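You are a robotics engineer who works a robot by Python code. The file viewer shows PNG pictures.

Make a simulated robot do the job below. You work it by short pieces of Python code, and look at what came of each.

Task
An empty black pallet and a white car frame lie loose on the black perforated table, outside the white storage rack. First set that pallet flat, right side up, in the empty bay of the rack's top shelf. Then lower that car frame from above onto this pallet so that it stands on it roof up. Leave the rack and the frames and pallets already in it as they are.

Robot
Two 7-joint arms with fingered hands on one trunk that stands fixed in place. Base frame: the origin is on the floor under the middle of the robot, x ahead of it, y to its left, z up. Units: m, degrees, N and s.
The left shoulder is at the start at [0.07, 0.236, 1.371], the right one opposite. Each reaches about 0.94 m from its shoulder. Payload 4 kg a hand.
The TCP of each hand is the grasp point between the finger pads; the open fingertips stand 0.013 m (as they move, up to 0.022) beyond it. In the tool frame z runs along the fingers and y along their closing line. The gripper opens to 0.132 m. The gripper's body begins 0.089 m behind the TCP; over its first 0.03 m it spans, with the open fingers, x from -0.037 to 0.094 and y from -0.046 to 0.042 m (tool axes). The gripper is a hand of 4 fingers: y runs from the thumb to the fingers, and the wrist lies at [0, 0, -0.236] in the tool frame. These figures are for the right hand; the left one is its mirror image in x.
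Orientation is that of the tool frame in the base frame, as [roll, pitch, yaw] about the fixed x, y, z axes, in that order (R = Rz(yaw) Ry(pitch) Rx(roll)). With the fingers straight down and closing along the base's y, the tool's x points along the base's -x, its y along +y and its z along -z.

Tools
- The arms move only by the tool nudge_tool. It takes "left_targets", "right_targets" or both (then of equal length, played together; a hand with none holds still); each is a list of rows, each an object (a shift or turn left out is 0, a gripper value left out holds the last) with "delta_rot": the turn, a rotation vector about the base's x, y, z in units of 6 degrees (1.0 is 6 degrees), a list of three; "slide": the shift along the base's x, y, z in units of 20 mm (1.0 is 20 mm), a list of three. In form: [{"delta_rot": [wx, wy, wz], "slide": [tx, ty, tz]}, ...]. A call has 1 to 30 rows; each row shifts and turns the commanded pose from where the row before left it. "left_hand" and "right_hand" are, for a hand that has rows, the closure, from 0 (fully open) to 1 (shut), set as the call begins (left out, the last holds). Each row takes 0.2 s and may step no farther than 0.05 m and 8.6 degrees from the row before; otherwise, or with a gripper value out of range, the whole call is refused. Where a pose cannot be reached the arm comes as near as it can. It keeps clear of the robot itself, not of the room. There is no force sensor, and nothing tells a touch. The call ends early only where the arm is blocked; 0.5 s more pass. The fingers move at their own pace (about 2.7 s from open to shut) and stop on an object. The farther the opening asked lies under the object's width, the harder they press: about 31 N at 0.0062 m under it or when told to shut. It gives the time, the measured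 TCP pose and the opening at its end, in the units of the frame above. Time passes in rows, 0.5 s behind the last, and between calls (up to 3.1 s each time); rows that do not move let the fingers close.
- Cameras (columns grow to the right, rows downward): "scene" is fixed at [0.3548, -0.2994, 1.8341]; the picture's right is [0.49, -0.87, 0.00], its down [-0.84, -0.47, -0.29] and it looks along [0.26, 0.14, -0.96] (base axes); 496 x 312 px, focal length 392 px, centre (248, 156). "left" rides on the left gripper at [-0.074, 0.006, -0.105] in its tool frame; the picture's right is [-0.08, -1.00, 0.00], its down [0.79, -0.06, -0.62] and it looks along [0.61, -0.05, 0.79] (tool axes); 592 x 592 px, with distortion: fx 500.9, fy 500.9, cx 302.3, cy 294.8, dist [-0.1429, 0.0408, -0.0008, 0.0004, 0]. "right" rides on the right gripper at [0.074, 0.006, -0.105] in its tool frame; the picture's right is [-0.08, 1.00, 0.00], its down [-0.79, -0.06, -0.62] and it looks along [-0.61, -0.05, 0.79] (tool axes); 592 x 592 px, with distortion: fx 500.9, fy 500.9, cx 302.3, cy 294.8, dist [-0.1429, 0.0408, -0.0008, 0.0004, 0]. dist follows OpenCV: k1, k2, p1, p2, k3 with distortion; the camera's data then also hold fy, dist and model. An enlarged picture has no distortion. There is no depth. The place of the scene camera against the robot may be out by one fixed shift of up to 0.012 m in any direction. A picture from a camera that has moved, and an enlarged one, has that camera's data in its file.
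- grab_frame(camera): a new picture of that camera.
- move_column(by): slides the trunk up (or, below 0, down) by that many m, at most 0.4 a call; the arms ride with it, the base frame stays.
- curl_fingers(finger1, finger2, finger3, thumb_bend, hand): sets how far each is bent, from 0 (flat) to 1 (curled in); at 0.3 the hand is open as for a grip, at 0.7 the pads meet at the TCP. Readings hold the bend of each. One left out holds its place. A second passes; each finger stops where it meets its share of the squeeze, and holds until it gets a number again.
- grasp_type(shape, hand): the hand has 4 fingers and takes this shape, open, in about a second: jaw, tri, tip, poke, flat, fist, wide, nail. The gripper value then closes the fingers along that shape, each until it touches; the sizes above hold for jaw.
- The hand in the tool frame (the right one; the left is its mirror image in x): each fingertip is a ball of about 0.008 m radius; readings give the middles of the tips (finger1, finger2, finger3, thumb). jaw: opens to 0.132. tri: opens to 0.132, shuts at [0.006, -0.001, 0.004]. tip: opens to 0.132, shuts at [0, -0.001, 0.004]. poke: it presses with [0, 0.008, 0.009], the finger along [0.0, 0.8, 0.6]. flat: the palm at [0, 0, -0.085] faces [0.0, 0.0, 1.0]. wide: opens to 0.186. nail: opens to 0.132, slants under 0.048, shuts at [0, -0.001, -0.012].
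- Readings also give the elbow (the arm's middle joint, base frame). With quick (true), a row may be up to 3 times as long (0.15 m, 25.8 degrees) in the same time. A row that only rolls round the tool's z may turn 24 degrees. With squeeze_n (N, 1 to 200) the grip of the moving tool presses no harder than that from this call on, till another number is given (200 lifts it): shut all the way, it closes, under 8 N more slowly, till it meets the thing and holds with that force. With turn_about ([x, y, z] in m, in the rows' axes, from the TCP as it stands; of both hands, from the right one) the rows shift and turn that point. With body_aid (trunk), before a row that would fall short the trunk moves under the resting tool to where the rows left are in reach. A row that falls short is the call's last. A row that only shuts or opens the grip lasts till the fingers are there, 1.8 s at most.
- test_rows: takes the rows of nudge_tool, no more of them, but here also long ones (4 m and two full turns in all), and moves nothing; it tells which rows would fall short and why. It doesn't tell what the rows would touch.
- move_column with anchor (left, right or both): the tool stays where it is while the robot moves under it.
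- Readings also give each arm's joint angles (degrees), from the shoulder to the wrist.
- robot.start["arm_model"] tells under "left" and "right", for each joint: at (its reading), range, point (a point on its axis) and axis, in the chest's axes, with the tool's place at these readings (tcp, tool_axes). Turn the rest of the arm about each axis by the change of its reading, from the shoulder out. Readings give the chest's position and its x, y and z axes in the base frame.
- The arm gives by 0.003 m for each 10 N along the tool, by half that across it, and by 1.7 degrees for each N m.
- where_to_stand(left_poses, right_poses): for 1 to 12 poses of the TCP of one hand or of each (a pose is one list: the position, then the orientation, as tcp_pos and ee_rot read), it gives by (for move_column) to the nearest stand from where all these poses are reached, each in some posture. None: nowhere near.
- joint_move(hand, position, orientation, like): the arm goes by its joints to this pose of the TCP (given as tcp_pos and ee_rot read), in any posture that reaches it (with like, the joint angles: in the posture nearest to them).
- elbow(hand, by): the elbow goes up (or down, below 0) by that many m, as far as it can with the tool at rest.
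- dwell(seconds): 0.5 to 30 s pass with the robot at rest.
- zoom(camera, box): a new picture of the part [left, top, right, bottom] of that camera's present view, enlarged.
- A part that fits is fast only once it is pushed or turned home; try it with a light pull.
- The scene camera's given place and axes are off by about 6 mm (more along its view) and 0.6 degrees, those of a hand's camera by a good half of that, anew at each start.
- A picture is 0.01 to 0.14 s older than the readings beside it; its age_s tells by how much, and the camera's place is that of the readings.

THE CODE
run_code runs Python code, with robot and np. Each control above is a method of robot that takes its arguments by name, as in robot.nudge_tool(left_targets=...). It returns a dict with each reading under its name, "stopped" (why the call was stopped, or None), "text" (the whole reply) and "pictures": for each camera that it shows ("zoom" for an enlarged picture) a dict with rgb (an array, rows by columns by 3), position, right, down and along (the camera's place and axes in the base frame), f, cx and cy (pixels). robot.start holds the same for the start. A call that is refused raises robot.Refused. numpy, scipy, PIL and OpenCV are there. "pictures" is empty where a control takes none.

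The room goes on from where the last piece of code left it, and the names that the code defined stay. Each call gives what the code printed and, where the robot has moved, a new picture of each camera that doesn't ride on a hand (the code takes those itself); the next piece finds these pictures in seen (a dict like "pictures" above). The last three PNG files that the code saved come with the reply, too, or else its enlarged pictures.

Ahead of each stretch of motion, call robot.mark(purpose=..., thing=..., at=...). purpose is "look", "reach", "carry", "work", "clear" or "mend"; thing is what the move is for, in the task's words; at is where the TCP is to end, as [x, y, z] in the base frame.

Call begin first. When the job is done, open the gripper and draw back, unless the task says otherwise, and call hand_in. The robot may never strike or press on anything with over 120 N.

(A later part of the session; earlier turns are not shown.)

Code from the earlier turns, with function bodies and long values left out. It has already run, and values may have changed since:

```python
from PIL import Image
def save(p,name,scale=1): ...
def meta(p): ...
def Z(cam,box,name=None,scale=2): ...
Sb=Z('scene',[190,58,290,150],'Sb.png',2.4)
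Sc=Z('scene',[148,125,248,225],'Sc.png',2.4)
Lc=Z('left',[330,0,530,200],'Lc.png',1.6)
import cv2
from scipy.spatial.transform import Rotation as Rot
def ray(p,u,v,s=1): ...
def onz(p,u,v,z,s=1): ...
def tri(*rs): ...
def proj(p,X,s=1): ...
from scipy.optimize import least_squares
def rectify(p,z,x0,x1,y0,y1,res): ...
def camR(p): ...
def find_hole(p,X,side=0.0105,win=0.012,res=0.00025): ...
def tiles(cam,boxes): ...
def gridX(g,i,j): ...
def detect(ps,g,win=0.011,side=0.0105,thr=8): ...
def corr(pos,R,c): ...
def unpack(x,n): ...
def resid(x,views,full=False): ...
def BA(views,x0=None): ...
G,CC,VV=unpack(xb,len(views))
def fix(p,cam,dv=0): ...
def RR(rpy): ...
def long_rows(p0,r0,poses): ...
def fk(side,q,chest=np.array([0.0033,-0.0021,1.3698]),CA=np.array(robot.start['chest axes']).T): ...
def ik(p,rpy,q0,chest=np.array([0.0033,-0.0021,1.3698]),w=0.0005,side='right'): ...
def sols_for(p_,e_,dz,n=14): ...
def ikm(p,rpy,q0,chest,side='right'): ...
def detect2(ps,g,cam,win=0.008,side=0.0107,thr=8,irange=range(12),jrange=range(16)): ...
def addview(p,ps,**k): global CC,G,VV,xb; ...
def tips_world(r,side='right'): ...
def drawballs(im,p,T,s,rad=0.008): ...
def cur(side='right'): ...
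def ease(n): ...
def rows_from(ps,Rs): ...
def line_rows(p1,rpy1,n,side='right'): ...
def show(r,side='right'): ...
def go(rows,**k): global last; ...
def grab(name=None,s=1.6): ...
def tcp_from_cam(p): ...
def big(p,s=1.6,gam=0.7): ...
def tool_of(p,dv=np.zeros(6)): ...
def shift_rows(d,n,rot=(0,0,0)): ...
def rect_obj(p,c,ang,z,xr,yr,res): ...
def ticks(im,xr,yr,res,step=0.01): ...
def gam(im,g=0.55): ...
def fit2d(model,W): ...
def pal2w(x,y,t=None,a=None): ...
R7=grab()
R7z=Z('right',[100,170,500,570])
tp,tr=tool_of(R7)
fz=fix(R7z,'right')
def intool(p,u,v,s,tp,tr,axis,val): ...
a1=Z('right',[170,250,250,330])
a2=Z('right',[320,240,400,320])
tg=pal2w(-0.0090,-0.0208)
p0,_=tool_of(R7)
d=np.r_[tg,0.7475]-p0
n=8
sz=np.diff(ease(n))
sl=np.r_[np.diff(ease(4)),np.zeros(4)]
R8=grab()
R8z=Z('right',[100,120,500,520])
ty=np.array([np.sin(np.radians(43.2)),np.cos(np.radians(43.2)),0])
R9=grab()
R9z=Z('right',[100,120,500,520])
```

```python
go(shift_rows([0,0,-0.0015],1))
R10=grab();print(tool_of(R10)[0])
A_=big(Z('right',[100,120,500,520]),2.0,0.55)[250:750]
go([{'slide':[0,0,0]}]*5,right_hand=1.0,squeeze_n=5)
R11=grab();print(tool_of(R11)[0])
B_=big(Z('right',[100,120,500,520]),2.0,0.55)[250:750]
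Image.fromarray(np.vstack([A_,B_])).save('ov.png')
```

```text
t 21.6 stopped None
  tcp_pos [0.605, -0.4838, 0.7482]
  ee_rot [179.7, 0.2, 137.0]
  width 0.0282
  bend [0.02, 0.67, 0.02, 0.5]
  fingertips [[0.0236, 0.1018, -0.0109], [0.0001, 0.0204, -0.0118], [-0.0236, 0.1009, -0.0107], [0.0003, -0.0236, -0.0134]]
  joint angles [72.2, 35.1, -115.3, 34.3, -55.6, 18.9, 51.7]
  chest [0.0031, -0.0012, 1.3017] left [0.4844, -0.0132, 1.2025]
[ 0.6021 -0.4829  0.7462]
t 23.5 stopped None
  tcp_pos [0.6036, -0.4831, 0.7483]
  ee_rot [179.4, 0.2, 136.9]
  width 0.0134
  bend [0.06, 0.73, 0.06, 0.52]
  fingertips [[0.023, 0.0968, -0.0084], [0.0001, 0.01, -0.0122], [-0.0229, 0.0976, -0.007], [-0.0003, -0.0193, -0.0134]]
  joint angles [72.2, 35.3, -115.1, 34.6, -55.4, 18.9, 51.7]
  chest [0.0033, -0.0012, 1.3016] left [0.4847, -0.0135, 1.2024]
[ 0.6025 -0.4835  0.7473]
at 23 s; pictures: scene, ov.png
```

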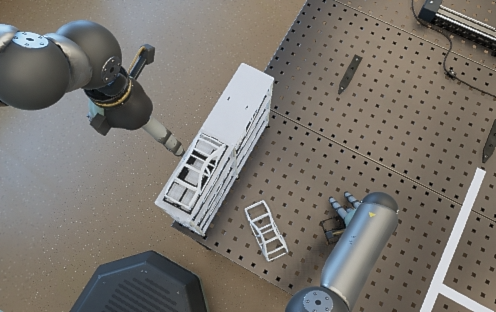

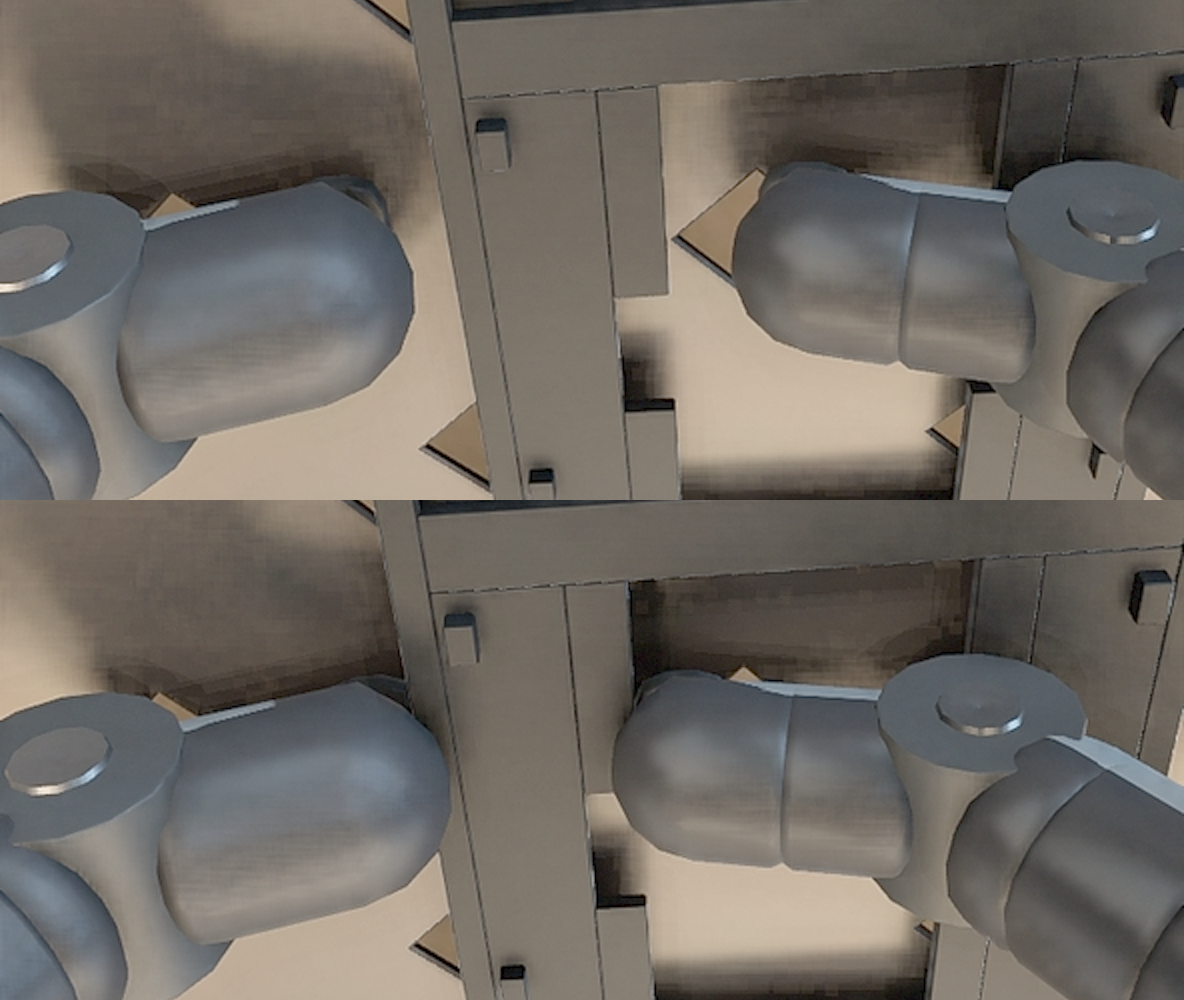

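```python
robot.mark(purpose='carry',thing='empty black pallet',at=[0.665,-0.122,1.03])
go([{'slide':[0,0,v]} for v in (0.15,0.3,0.4,0.4,0.25)])
R12=grab('R12.png');print(tool_of(R12)[0])
```

```text
t 24.9 stopped None
  tcp_pos [0.6033, -0.4847, 0.7738]
  ee_rot [-179.9, 0.2, 136.9]
  width 0.0098
  bend [0.22, 0.73, 0.16, 0.54]
  fingertips [[0.0224, 0.0831, 0.0002], [0.0006, 0.0099, -0.0106], [-0.023, 0.0879, -0.001], [-0.0011, -0.0181, -0.0118]]
  joint angles [75.8, 39.1, -113.5, 41.7, -58.9, 15.2, 52.5]
  chest [0.0043, -0.0018, 1.3007] left [0.4859, -0.0137, 1.2025]
[ 0.6014 -0.484   0.7732]
at 25 s; pictures: scene, R12.png
```

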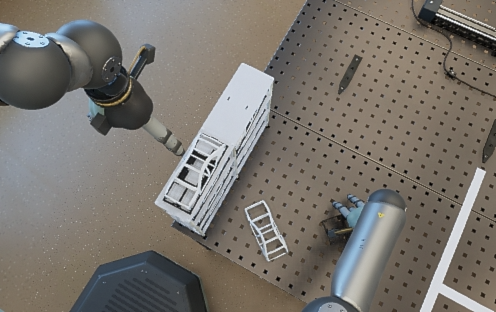

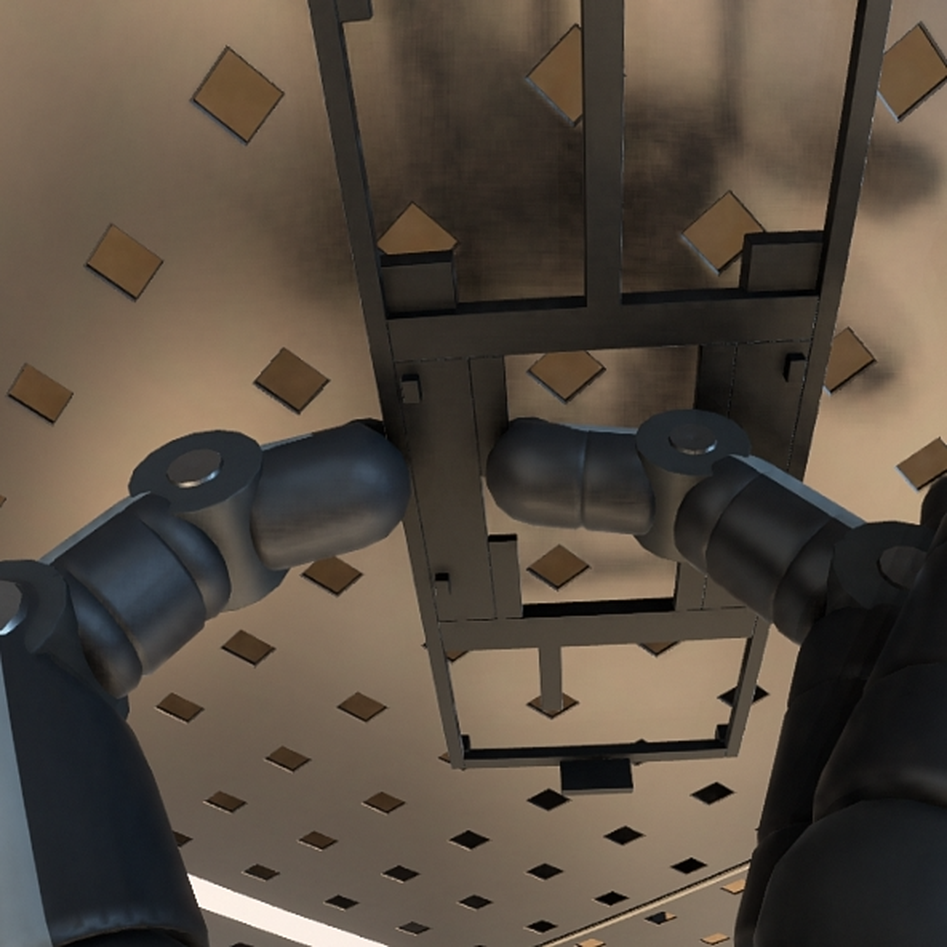

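```python
last=robot.dwell(seconds=0.5);show(last)
R13=grab();print(tool_of(R13)[0])
R13z=Z('right',[150,0,592,520],'R13z.png',1.8);print(meta(R13z))
```

```text
t 25.4 stopped None
  tcp_pos [0.6032, -0.4843, 0.7739]
  ee_rot [-179.8, 0.2, 136.9]
  width 0.0095
  bend [0.22, 0.73, 0.18, 0.54]
  fingertips [[0.0234, 0.0819, 0.0017], [0.0006, 0.0099, -0.0106], [-0.0227, 0.0866, 0.0004], [-0.0011, -0.0181, -0.0118]]
  joint angles [75.9, 39.1, -113.5, 41.8, -59.0, 15.1, 52.5]
  chest [0.0044, -0.0017, 1.3007] left [0.4859, -0.0137, 1.2024]
[ 0.6011 -0.4837  0.7733]
{'position': array([ 0.5512, -0.4281,  0.878 ]), 'right': array([ 0.7373,  0.6756, -0.004 ]), 'down': array([ 0.5323, -0.5772,  0.6193]), 'along': array([ 0.416 , -0.4588, -0.7851]), 'f': 523.6, 'cx': 239.2, 'cy': 337.4, 'age_s': 0.017, 'rgb': (592, 592, 3)}
at 25 s; pictures: scene, R13z.png
```

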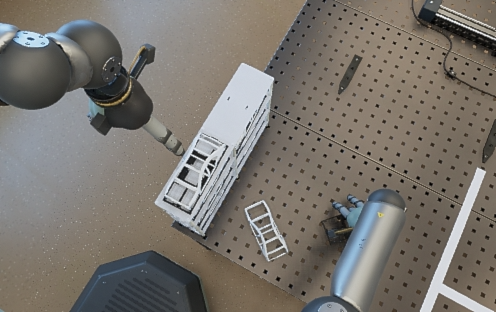

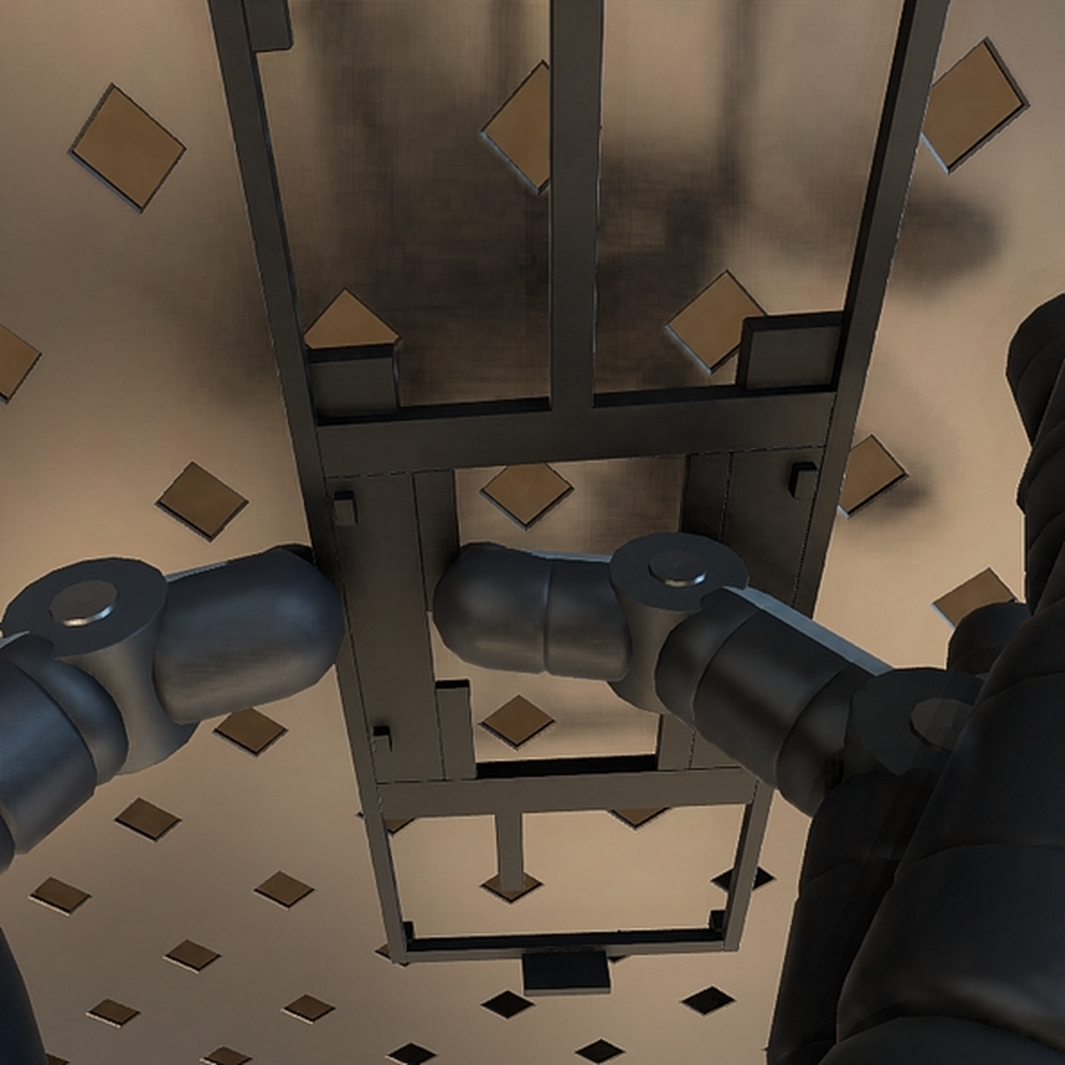

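```python
def pnp(p,model,px,s,t0,r0):
    model=np.array(model,float);px=np.array(px,float)
    def f(x): return (proj(p,x[:3]+(Rot.from_rotvec(x[3:])*r0).apply(model),s)-px).ravel()
    sol=least_squares(f,np.r_[t0,0,0,0],x_scale=[.001]*3+[.01]*3,loss='soft_l1')
    return sol.x[:3],Rot.from_rotvec(sol.x[3:])*r0,np.round(sol.fun.reshape(-1,2),1)
mp=np.array([[82.4,32.4,0],[82.4,-32.6,0],[-24.5,-14.2,0],[-24.5,14,0],[-31.5,-2.3,0],[-31.5,2.2,0],[-31.5,-29.7,0],[-31.5,29.5,0],[-24.5,-29.7,0],[-24.5,29.5,0],[31,-29.7,0],[31,-14.2,0],[40,-29.7,0],[40,29.5,0]])/1000
px=[(738,948),(392,964),(454,469),(691,454),(551,410),(594,407),(318,426),(836,391),(326,479),(827,445),(377,784),(476,778),(383,819),(752,802)]
t_,r_,e=pnp(fix(R13z,'right'),mp,px,1.8,[0.622,-0.474,0.78],RR([0,0,-43]))
print(t_,r_.as_euler('xyz',degrees=True),e.T)
tp,tr=tool_of(R13)
palT=tr.inv().apply(t_-tp);palR=tr.inv()*r_
print('in tool',palT,(RR([180,0,180])*palR).as_euler('xyz',degrees=True))
fSb=fix(Sb,'scene',VV[0]);fSc=fix(Sc,'scene',VV[0])
for a_,b_ in [((119,869),(288,577)),((546,899),(522,711))]:
    print(tri(ray(Lc,*a_,1.6),ray(fSc,*b_,2.4)))
for z in (1.03,):
    for n,uv in dict(farL=(619,52),farR=(855,166),midL=(294,574),midR=(538,702),slotL=(503,329),slotR=(650,402),edgeL=(430,323),edgeR=(700,472)).items(): print(n,onz(fSb,*uv,z,2.4))
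    for n,uv in dict(nearL=(288,577),nearR=(522,711),pA=(329,560),pB=(541,672),pC=(824,157),pD=(625,58)).items(): print(n,onz(fSc,*uv,z+(0.005 if n[0]=='p' else 0),2.4))
rows=long_rows(last['right_tcp_pos'],last['right_ee_rot'],[([0.61,-0.46,0.9],[180,0,145]),([0.63,-0.38,1.04],[180,0,160]),([0.65,-0.27,1.09],[180,0,175]),([0.665,-0.122,1.09],[180,0,180]),([0.665,-0.122,1.025],[180,0,180])])
print(robot.test_rows(right_targets=rows)['text'])
```

```text
[ 0.62   -0.475   0.7796] [ -0.2329   0.3212 -42.8182] [[-1.2  0.6  0.1  0.8  2.9 -0.6 -1.   0.4 -0.1 -2.   0.5  0.   0.7 -0.6]
 [ 0.5 -1.4  0.8 -0.  -0.3 -0.   0.2 -0.9 -0.7  0.1 -0.4  0.6  1.2  0.3]]
in tool [-0.0079  0.0192 -0.0063] [0.0175 0.5526 0.2685]
(array([ 0.4015, -0.0605,  1.0354]), [0.0008, 0.0008])
(array([ 0.4012, -0.1356,  1.0349]), [0.0009, 0.0009])
farL [ 0.7672 -0.0588  1.03  ]
farR [ 0.7672 -0.1343  1.03  ]
midL [ 0.5866 -0.0588  1.03  ]
midR [ 0.5863 -0.1341  1.03  ]
slotL [ 0.6764 -0.0724  1.03  ]
slotR [ 0.6765 -0.1185  1.03  ]
edgeL [ 0.6684 -0.0539  1.03  ]
edgeR [ 0.6649 -0.1404  1.03  ]
nearL [ 0.4013 -0.0583  1.03  ]
nearR [ 0.4007 -0.134   1.03  ]
pA [ 0.4104 -0.0671  1.035 ]
pB [ 0.4119 -0.1341  1.035 ]
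pC [ 0.5769 -0.1287  1.035 ]
pD [ 0.5757 -0.0633  1.035 ]
every row is in reach
right fingertips at the last pose, as now bent (base frame): [[0.641, -0.04, 1.024], [0.664, -0.112, 1.037], [0.687, -0.036, 1.026], [0.664, -0.14, 1.037]]
at 25 s; pictures: scene
```

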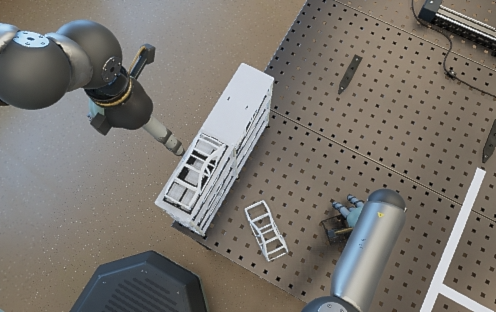

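```python
def bez_rows(ctrl,r0,r1,n,ra=0.0,rb=1.0,rotvec=None):
    ctrl=np.array(ctrl,float);from math import comb
    m=len(ctrl)-1;u=np.linspace(0,1,400)
    B=sum(comb(m,k)*((1-u)**(m-k)*u**k)[:,None]*ctrl[k] for k in range(m+1))
    L=np.r_[0,np.cumsum(np.linalg.norm(np.diff(B,axis=0),axis=1))];s=ease(n)
    ps=[np.array([np.interp(t*L[-1],L,B[:,k]) for k in range(3)]) for t in s]
    dv=(r1*r0.inv()).as_rotvec() if rotvec is None else np.array(rotvec)
    w=np.clip((np.linspace(0,1,n+1)-ra)/(rb-ra),0,1);w=3*w**2-2*w**3
    rows=rows_from(ps,[Rot.from_rotvec(dv*t)*r0 for t in w])
    print('max step',max(np.linalg.norm(r['slide']) for r in rows)*0.02,max(np.linalg.norm(r['delta_rot']) for r in rows)*6)
    return rows,np.array(ps)
tp,tr=tool_of(R13)
rows,ps=bez_rows([tp,[0.61,-0.48,1.0],[0.675,-0.40,1.10],[0.670,-0.116,1.088]],tr,RR([180,0,179.6]),26,0.1,0.85)
print(ps[::2]);print(robot.test_rows(right_targets=rows)['text'])
go(rows)
R14=grab('R14.png');print(tool_of(R14)[0])
```

```text
max step 0.03392288067483495 3.279884175838975
[[ 0.6011 -0.4837  0.7733]
 [ 0.6015 -0.4835  0.7824]
 [ 0.603  -0.4824  0.8081]
 [ 0.6064 -0.479   0.8481]
 [ 0.6129 -0.4702  0.899 ]
 [ 0.6235 -0.4511  0.9557]
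 [ 0.6374 -0.4157  1.0094]
 [ 0.6513 -0.3632  1.0498]
 [ 0.6614 -0.3025  1.0733]
 [ 0.6672 -0.243   1.0844]
 [ 0.6696 -0.1912  1.0884]
 [ 0.6703 -0.1508  1.0889]
 [ 0.6701 -0.125   1.0883]
 [ 0.67   -0.116   1.088 ]]
every row is in reach
right fingertips at the last pose, as now bent (base frame): [[0.649, -0.035, 1.087], [0.672, -0.107, 1.1], [0.695, -0.031, 1.089], [0.671, -0.135, 1.101]]
t 31.6 stopped None
  tcp_pos [0.6706, -0.1156, 1.0886]
  ee_rot [179.8, 0.1, 179.5]
  width 0.0088
  bend [0.22, 0.73, 0.18, 0.54]
  fingertips [[0.0234, 0.0819, 0.0017], [-0.0001, 0.0115, -0.01], [-0.0227, 0.0866, 0.0004], [-0.0011, -0.0181, -0.0118]]
  joint angles [114.1, 4.4, -127.3, 55.3, -74.4, 39.4, 48.9]
  chest [0.006, -0.0001, 1.3004] left [0.486, -0.0119, 1.2031]
[ 0.6708 -0.1145  1.0883]
at 32 s; pictures: scene, R14.png
```

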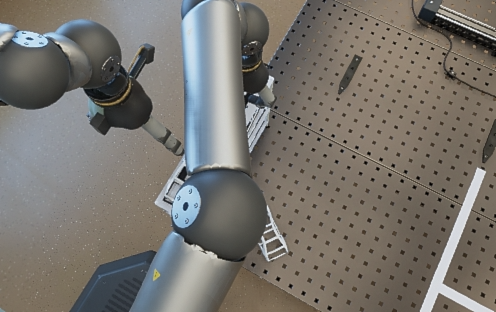

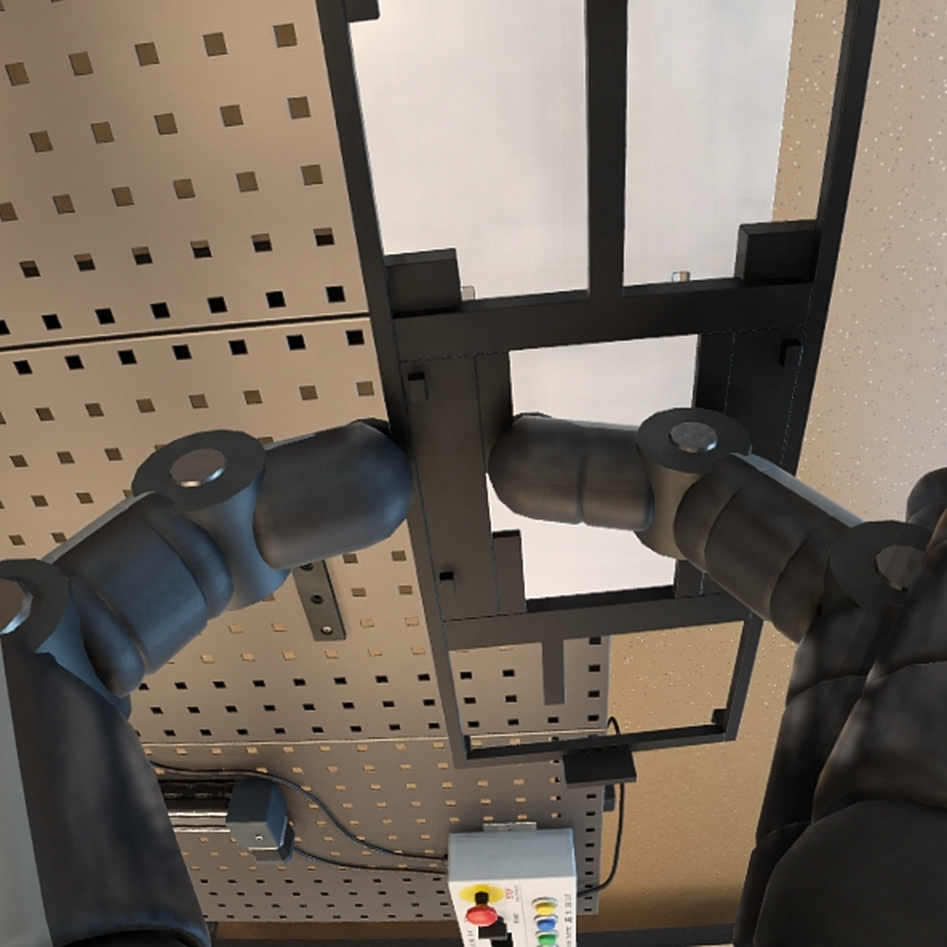

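```python
R14z=Z('right',[150,0,592,520]);Image.fromarray(big(R14z,1.8,0.6)).save('R14z.png')
R14s=Z('right',[260,130,460,230]);save(R14s,'R14s.png',1.8)
```

```text
at 32 s; pictures: R14z.png, R14s.png
```

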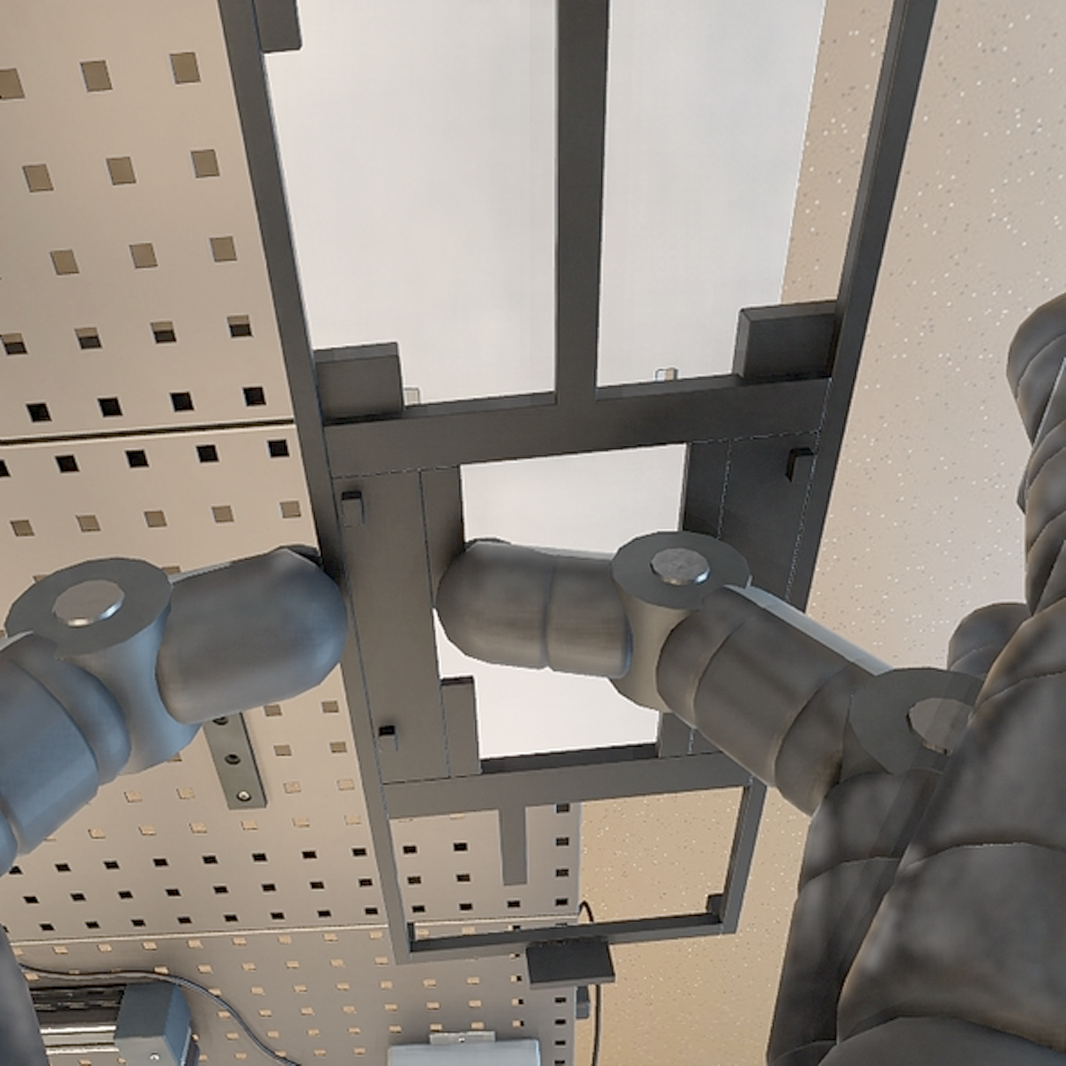

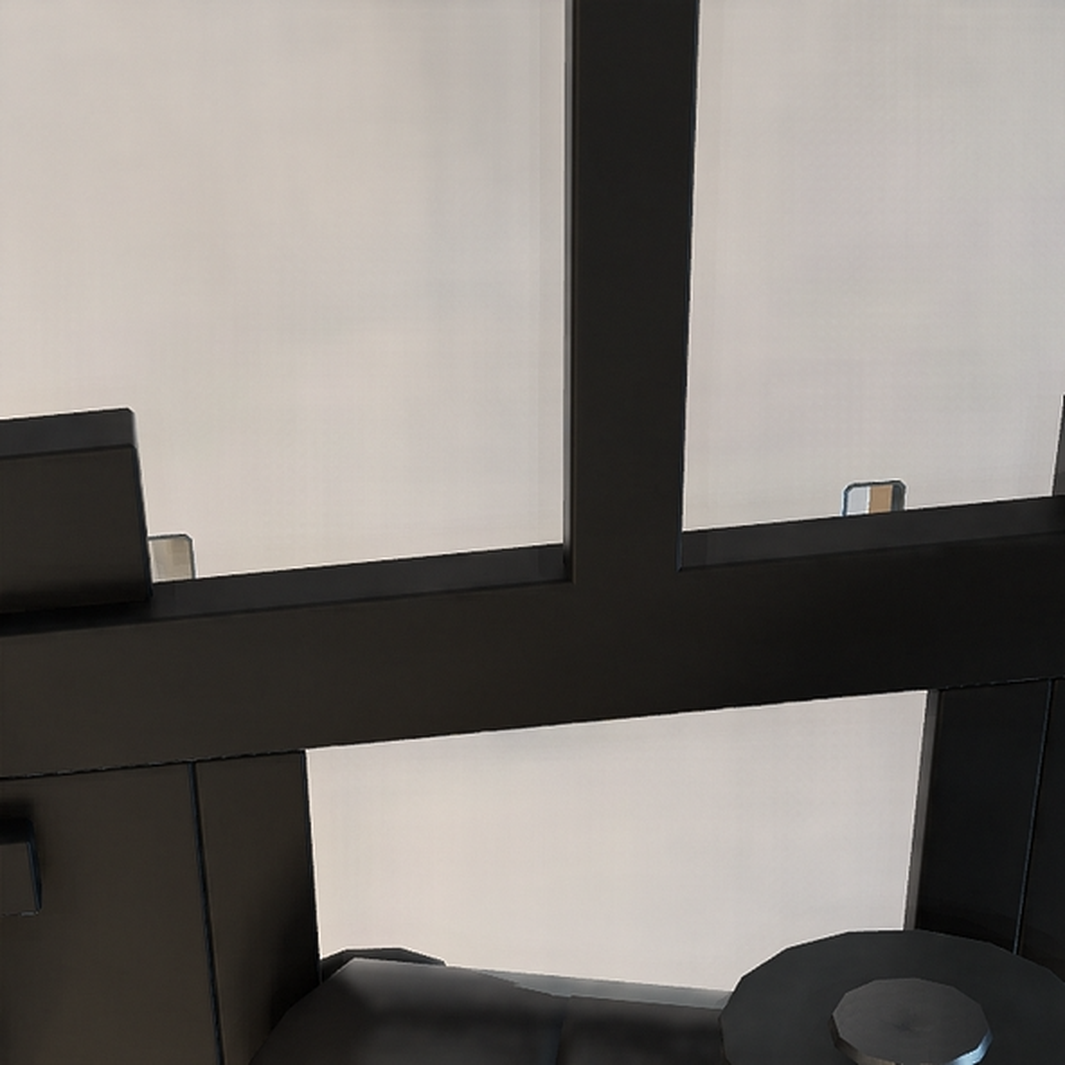

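```python
px=[(736,932),(396,963),(461,465),(690,443),(556,404),(596,400),(324,426),(830,377),(332,478),(821,431),(382,784),(481,774),(388,819),(749,785)]
t_,r_,e=pnp(fix(R14z,'right'),mp,px,1.8,[0.678,-0.095,1.095],RR([0,0,0]))
print(t_,r_.as_euler('xyz',degrees=True),e.T)
tp,tr=tool_of(R14)
palT=tr.inv().apply(t_-tp);palR=tr.inv()*r_;print(palT)
fs=fix(R14s,'right')
print(tri(ray(fs,873,481,1.8),ray(fSb,495.5,344,2.4)))
print(tri(ray(fs,191,534,1.8),ray(fSb,637,413,2.4)))
for z in (1.028,1.032,1.036):
    print(z,onz(fs,843,483,z,1.8),onz(fs,191,534,z,1.8),'|',onz(fSb,502,346,z,2.4),onz(fSb,637,413,z,2.4),'edge',onz(fix(R14z,'right'),826,0,z,1.8),onz(fix(R14z,'right'),782,300,z,1.8))
Image.fromarray(np.asarray(Sb['rgb'])[115:190,190:290].astype(np.uint8)).resize((1000,750),Image.BICUBIC).save('ov.png')
```

```text
[ 0.679  -0.0948  1.0927] [-2.9736  0.2638 -0.1263] [[-0.7  0.8 -1.6  1.5  1.6  0.1 -0.5  0.   0.1 -1.7  0.4 -0.8  0.4  0.3]
 [-0.3  0.3  0.7  0.4 -0.7 -0.4 -0.1  0.1 -0.1  0.1 -1.  -0.3  0.6  0.7]]
[-0.0081  0.0198 -0.0043]
(array([ 0.6741, -0.0705,  1.026 ]), [0.0015, 0.0015])
(array([ 0.6737, -0.1162,  1.0277]), [0.0008, 0.0008])
1.028 [ 0.6742 -0.0717  1.028 ] [ 0.6743 -0.116   1.028 ] | [ 0.6726 -0.0742  1.028 ] [ 0.6728 -0.1165  1.028 ] edge [ 0.6176 -0.0503  1.028 ] [ 0.6629 -0.0501  1.028 ]
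1.032 [ 0.6724 -0.0726  1.032 ] [ 0.6725 -0.1158  1.032 ] | [ 0.671  -0.0753  1.032 ] [ 0.6712 -0.1174  1.032 ] edge [ 0.6171 -0.0517  1.032 ] [ 0.6613 -0.0515  1.032 ]
1.036 [ 0.6705 -0.0734  1.036 ] [ 0.6706 -0.1156  1.036 ] | [ 0.6695 -0.0764  1.036 ] [ 0.6696 -0.1183  1.036 ] edge [ 0.6166 -0.0531  1.036 ] [ 0.6597 -0.0529  1.036 ]
at 32 s; pictures: ov.png
```

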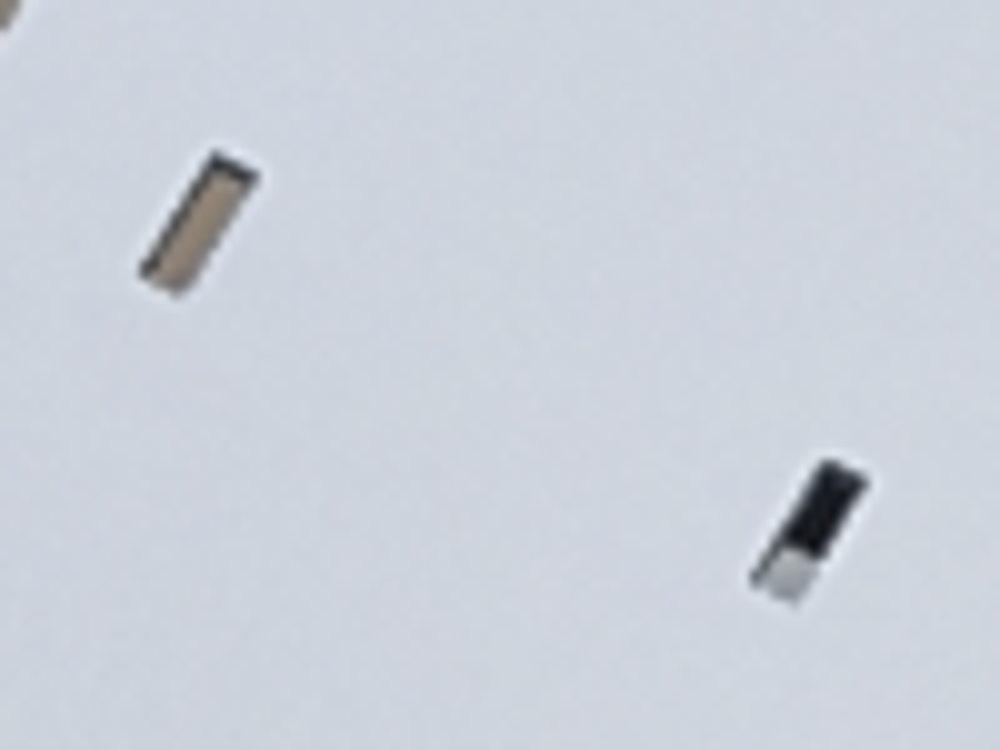

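```python
go(shift_rows([-0.0008,0.0006,-0.046],7,rot=(3.0,-0.2,0.1)))
R15=grab();print(tool_of(R15)[0])
R15z=Z('right',[150,0,592,520]);Image.fromarray(big(R15z,1.8,0.7)).save('R15z.png')
```

```text
t 33.3 stopped None
  tcp_pos [0.6716, -0.1162, 1.0441]
  ee_rot [177.1, 0.3, 179.6]
  width 0.0087
  bend [0.22, 0.73, 0.18, 0.54]
  fingertips [[0.0234, 0.0819, 0.0017], [-0.0001, 0.0115, -0.01], [-0.0227, 0.0866, 0.0004], [-0.0011, -0.0181, -0.0118]]
  joint angles [109.7, 8.6, -124.0, 59.2, -70.1, 33.8, 51.6]
  chest [0.0061, -0.0002, 1.3004] left [0.486, -0.0119, 1.2031]
[ 0.6704 -0.1164  1.0423]
at 33 s; pictures: scene, R15z.png
```

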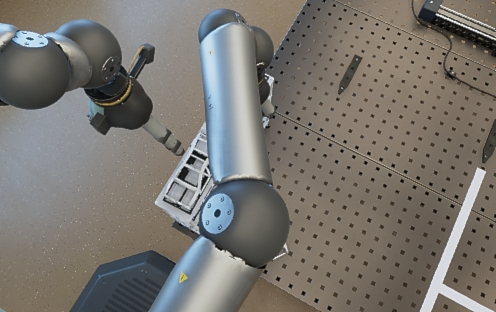

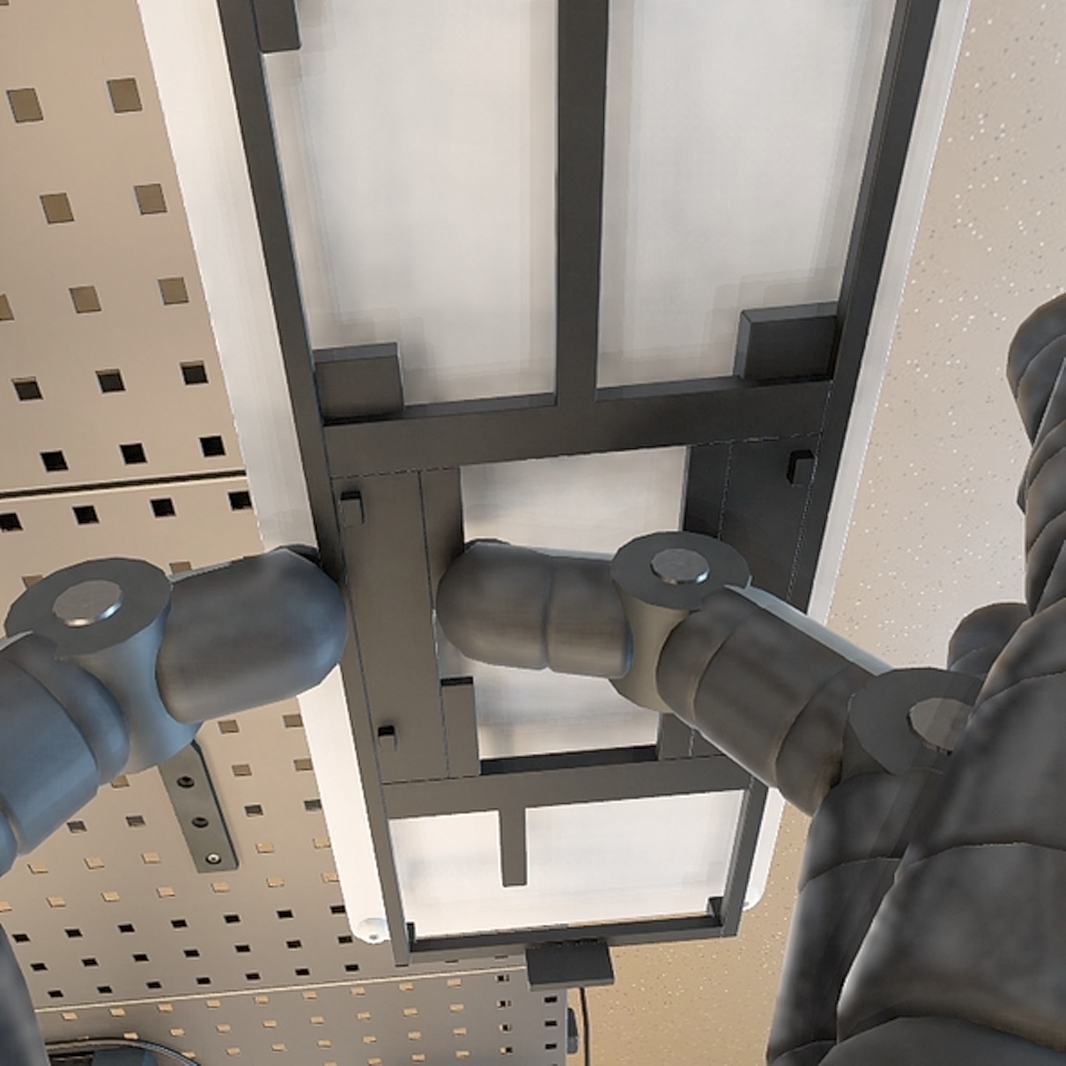

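```python
f15=fix(R15z,'right');f14=fix(R14z,'right')
px=[(738,935),(396,965),(461,465),(692,445),(556,405),(596,401),(324,426),(832,380),(332,478),(823,434),(382,784),(481,775),(388,819),(750,788)]
t_,r_,e=pnp(f15,mp,px,1.8,[0.678,-0.095,1.05],RR([0,0,0]))
print(t_,r_.as_euler('xyz',degrees=True))
for z in (1.026,1.03,1.034,1.038):
    print(z,'L14',onz(f14,826,0,z,1.8)[:2],onz(f14,782,300,z,1.8)[:2],'L15',onz(f15,970,0,z,1.8)[:2],onz(f15,828,620,z,1.8)[:2],'R15',onz(f15,139,0,z,1.8)[:2],onz(f15,260,545,z,1.8)[:2],onz(f15,348,915,z,1.8)[:2],'screw',onz(f15,373,935,z+0.002,1.8)[:2])
    print('   scene',onz(fSb,430,323,z,2.4)[:2],onz(fSb,700,472,z,2.4)[:2],onz(fSb,855,166,z+.002,2.4)[:2],onz(fSb,619,52,z+.002,2.4)[:2])
print(tri(ray(f15,373,935,1.8),ray(fSb,855,166,2.4)))
```

```text
[ 0.6787 -0.0968  1.0479] [ 0.2377  0.1327 -0.1976]
1.026 L14 [ 0.6178 -0.0496] [ 0.6637 -0.0494] L15 [ 0.6136 -0.0493] [ 0.7032 -0.0493] R15 [ 0.6057 -0.1411] [ 0.6771 -0.1418] [ 0.7754 -0.1415] screw [ 0.7807 -0.1366]
   scene [ 0.6699 -0.0527] [ 0.6664 -0.1396] [ 0.7682 -0.1338] [ 0.7683 -0.0582]
1.03 L14 [ 0.6173 -0.051 ] [ 0.6621 -0.0508] L15 [ 0.613  -0.0515] [ 0.6997 -0.0514] R15 [ 0.6054 -0.1402] [ 0.6744 -0.1409] [ 0.7695 -0.1406] screw [ 0.7746 -0.1359]
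   scene [ 0.6684 -0.0539] [ 0.6649 -0.1404] [ 0.7662 -0.1347] [ 0.7662 -0.0594]
1.034 L14 [ 0.6168 -0.0524] [ 0.6605 -0.0522] L15 [ 0.6125 -0.0536] [ 0.6963 -0.0536] R15 [ 0.6051 -0.1394] [ 0.6718 -0.14  ] [ 0.7637 -0.1397] screw [ 0.7685 -0.1352]
   scene [ 0.6668 -0.0551] [ 0.6633 -0.1412] [ 0.7641 -0.1355] [ 0.7642 -0.0606]
1.038 L14 [ 0.6164 -0.0537] [ 0.659  -0.0535] L15 [ 0.6119 -0.0558] [ 0.6928 -0.0557] R15 [ 0.6048 -0.1385] [ 0.6692 -0.1391] [ 0.7579 -0.1388] screw [ 0.7624 -0.1344]
   scene [ 0.6653 -0.0563] [ 0.6618 -0.1419] [ 0.7621 -0.1363] [ 0.7621 -0.0618]
(array([ 0.763 , -0.1353,  1.0391]), [0.0009, 0.0009])
at 33 s; pictures: none, as the robot has not moved
```

```python
go(shift_rows([-0.0005,0.0003,-0.0088],4))
R16=grab();print(tool_of(R16)[0])
R16z=Z('right',[150,0,592,520]);Image.fromarray(big(R16z,1.8,0.7)).save('R16z.png')
```

```text
t 34.4 stopped None
  tcp_pos [0.6694, -0.1162, 1.036]
  ee_rot [177.0, 0.4, 179.6]
  width 0.0108
  bend [0.22, 0.73, 0.18, 0.54]
  fingertips [[0.0234, 0.0819, 0.0017], [0.0, 0.011, -0.0113], [-0.0227, 0.0866, 0.0004], [0.0002, -0.0178, -0.0124]]
  joint angles [109.0, 9.0, -123.8, 59.6, -69.5, 32.9, 51.9]
  chest [0.0031, 0.0009, 1.2994] left [0.4831, -0.0127, 1.2027]
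[ 0.6684 -0.1158  1.0354]
at 34 s; pictures: scene, R16z.png
```

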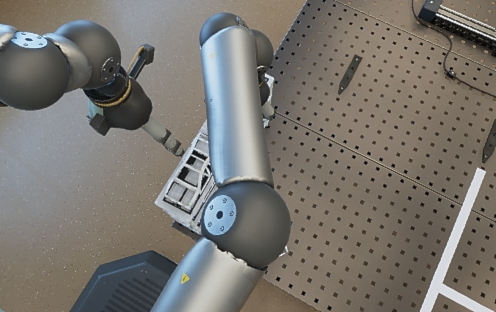

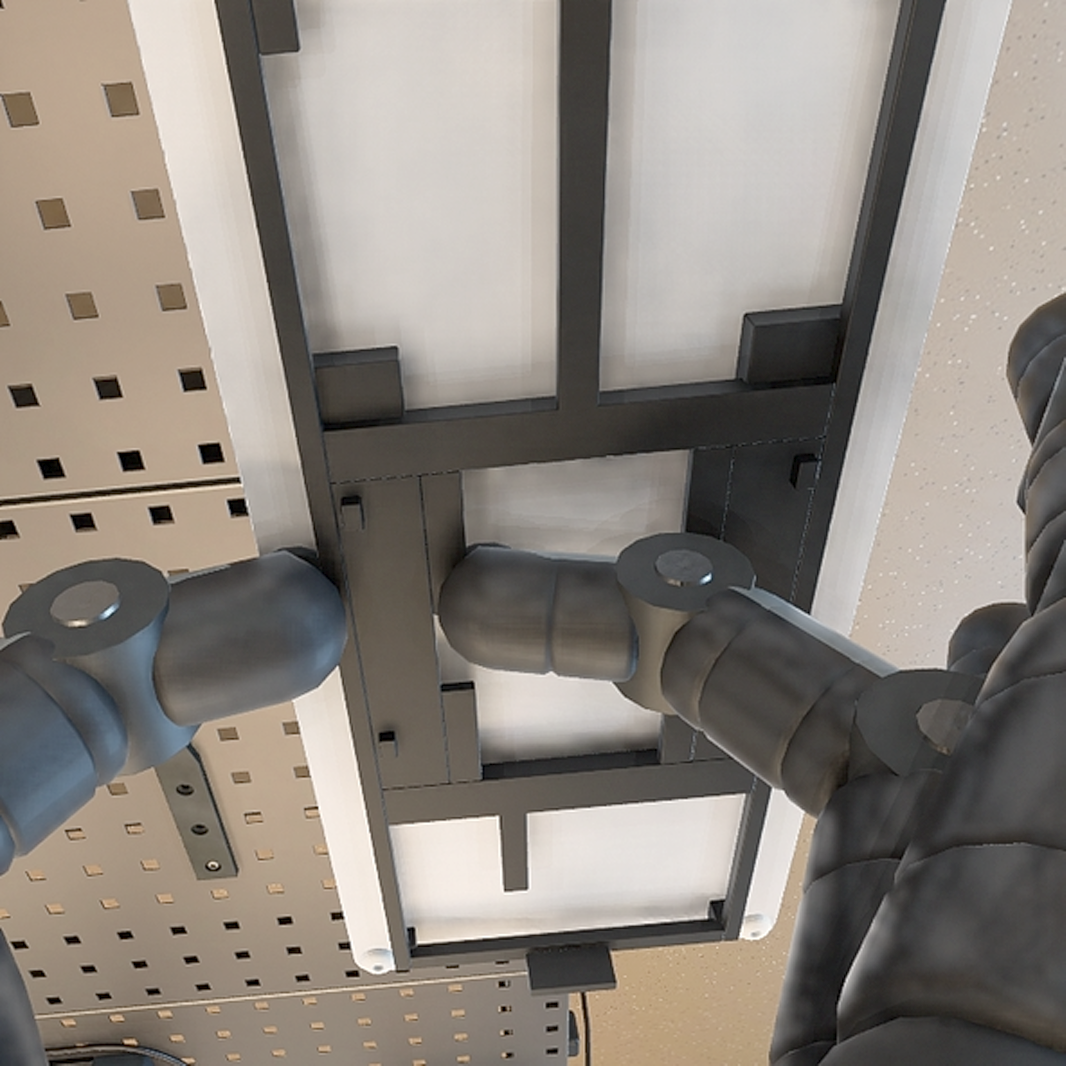

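```python
robot.mark(purpose='clear',thing='empty black pallet',at=[0.668,-0.116,1.09])
go([{'slide':[0,0,0]}]*3,right_hand=0.78)
R17=grab();print(tool_of(R17)[0])
R17z=Z('right',[150,0,592,520]);Image.fromarray(big(R17z,1.8,0.7)).save('R17z.png')
```

```text
t 36.1 stopped None
  tcp_pos [0.6698, -0.1171, 1.0331]
  ee_rot [177.0, 0.3, 179.7]
  width 0.033
  bend [0.02, 0.66, 0.02, 0.45]
  fingertips [[0.023, 0.1018, -0.0119], [0.0004, 0.0231, -0.0108], [-0.0239, 0.1023, -0.012], [0.0001, -0.0286, -0.0112]]
  joint angles [108.7, 9.1, -123.8, 59.7, -69.4, 32.7, 52.0]
  chest [0.0052, 0.0003, 1.3004] left [0.4862, -0.0129, 1.2018]
[ 0.6685 -0.1163  1.0322]
at 36 s; pictures: scene, R17z.png
```

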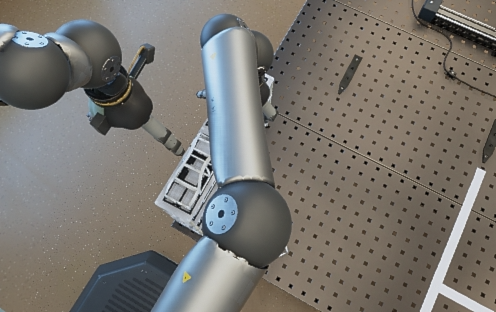

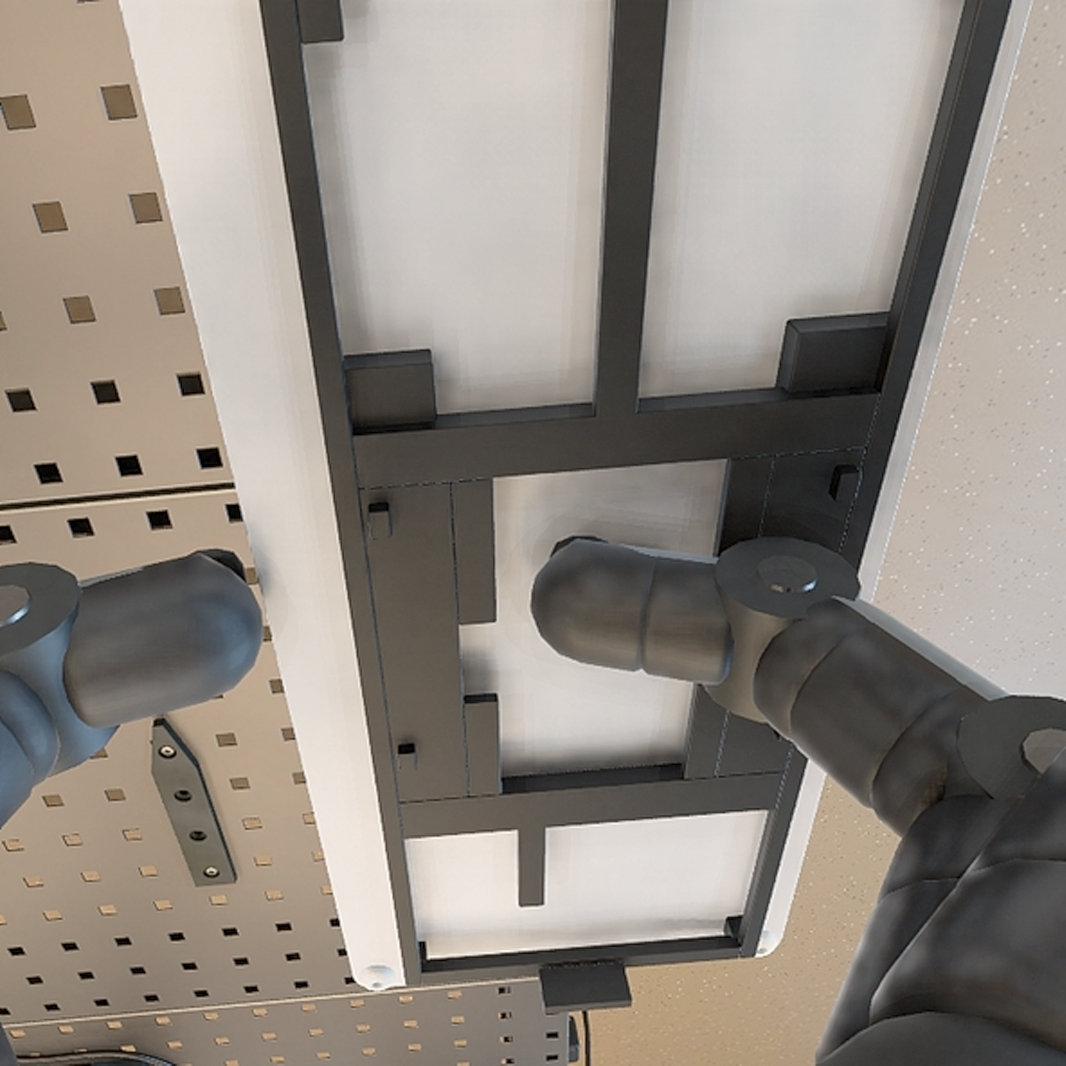

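```python
f17=fix(R17z,'right')
px=[(755,957),(406,987),(493,477),(731,459),(594,416),(637,412),(353,435),(879,392),(359,489),(866,450),(399,803),(501,794),(404,839),(768,810)]
t_,r_,e=pnp(f17,mp,px,1.8,[0.678,-0.095,1.04],RR([0,0,0]))
print(t_,r_.as_euler('xyz',degrees=True),e.T)
z=t_[2]-0.006
print('L',onz(f17,1033,0,z,1.8),onz(f17,876,595,z,1.8),onz(f17,783,940,z,1.8),'R',onz(f17,119,0,z,1.8),onz(f17,246,545,z,1.8),onz(f17,352,965,z,1.8),'screws',onz(f17,377,984,z+.002,1.8),onz(f17,763,950,z+.002,1.8))
a1=Z('right',[240,420,340,520]);a2=Z('right',[420,410,520,510]);a3=Z('right',[400,220,560,380]);a4=Z('scene',[180,60,290,160])
Image.fromarray(np.vstack([np.hstack([big(a1,1,0.8),big(a2,1,0.8)]),np.hstack([big(a3,1,0.55),cv2.resize(big(a4,2,1)[:592,200:792],(592,592))])])).save('ov.png')
```

```text
[ 0.6764 -0.0936  1.0426] [ 0.0143 -0.2141 -1.0782] [[-1.   0.5 -1.   1.8  2.4 -0.6 -0.2 -0.2  0.6 -0.9  0.1 -0.8 -0.2  7.4]
 [ 0.5 -1.2  1.2 -0.1 -0.6  0.1 -0.1  0.7 -0.1 -1.8 -0.4  0.4  1.  -0.1]]
L [ 0.6094 -0.0543  1.0366] [ 0.6798 -0.0541  1.0366] [ 0.7649 -0.0544  1.0366] R [ 0.6022 -0.1383  1.0366] [ 0.6614 -0.1389  1.0366] [ 0.7598 -0.1383  1.0366] screws [ 0.7639 -0.1339  1.0386] [ 0.7644 -0.059   1.0386]
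at 36 s; pictures: ov.png
```

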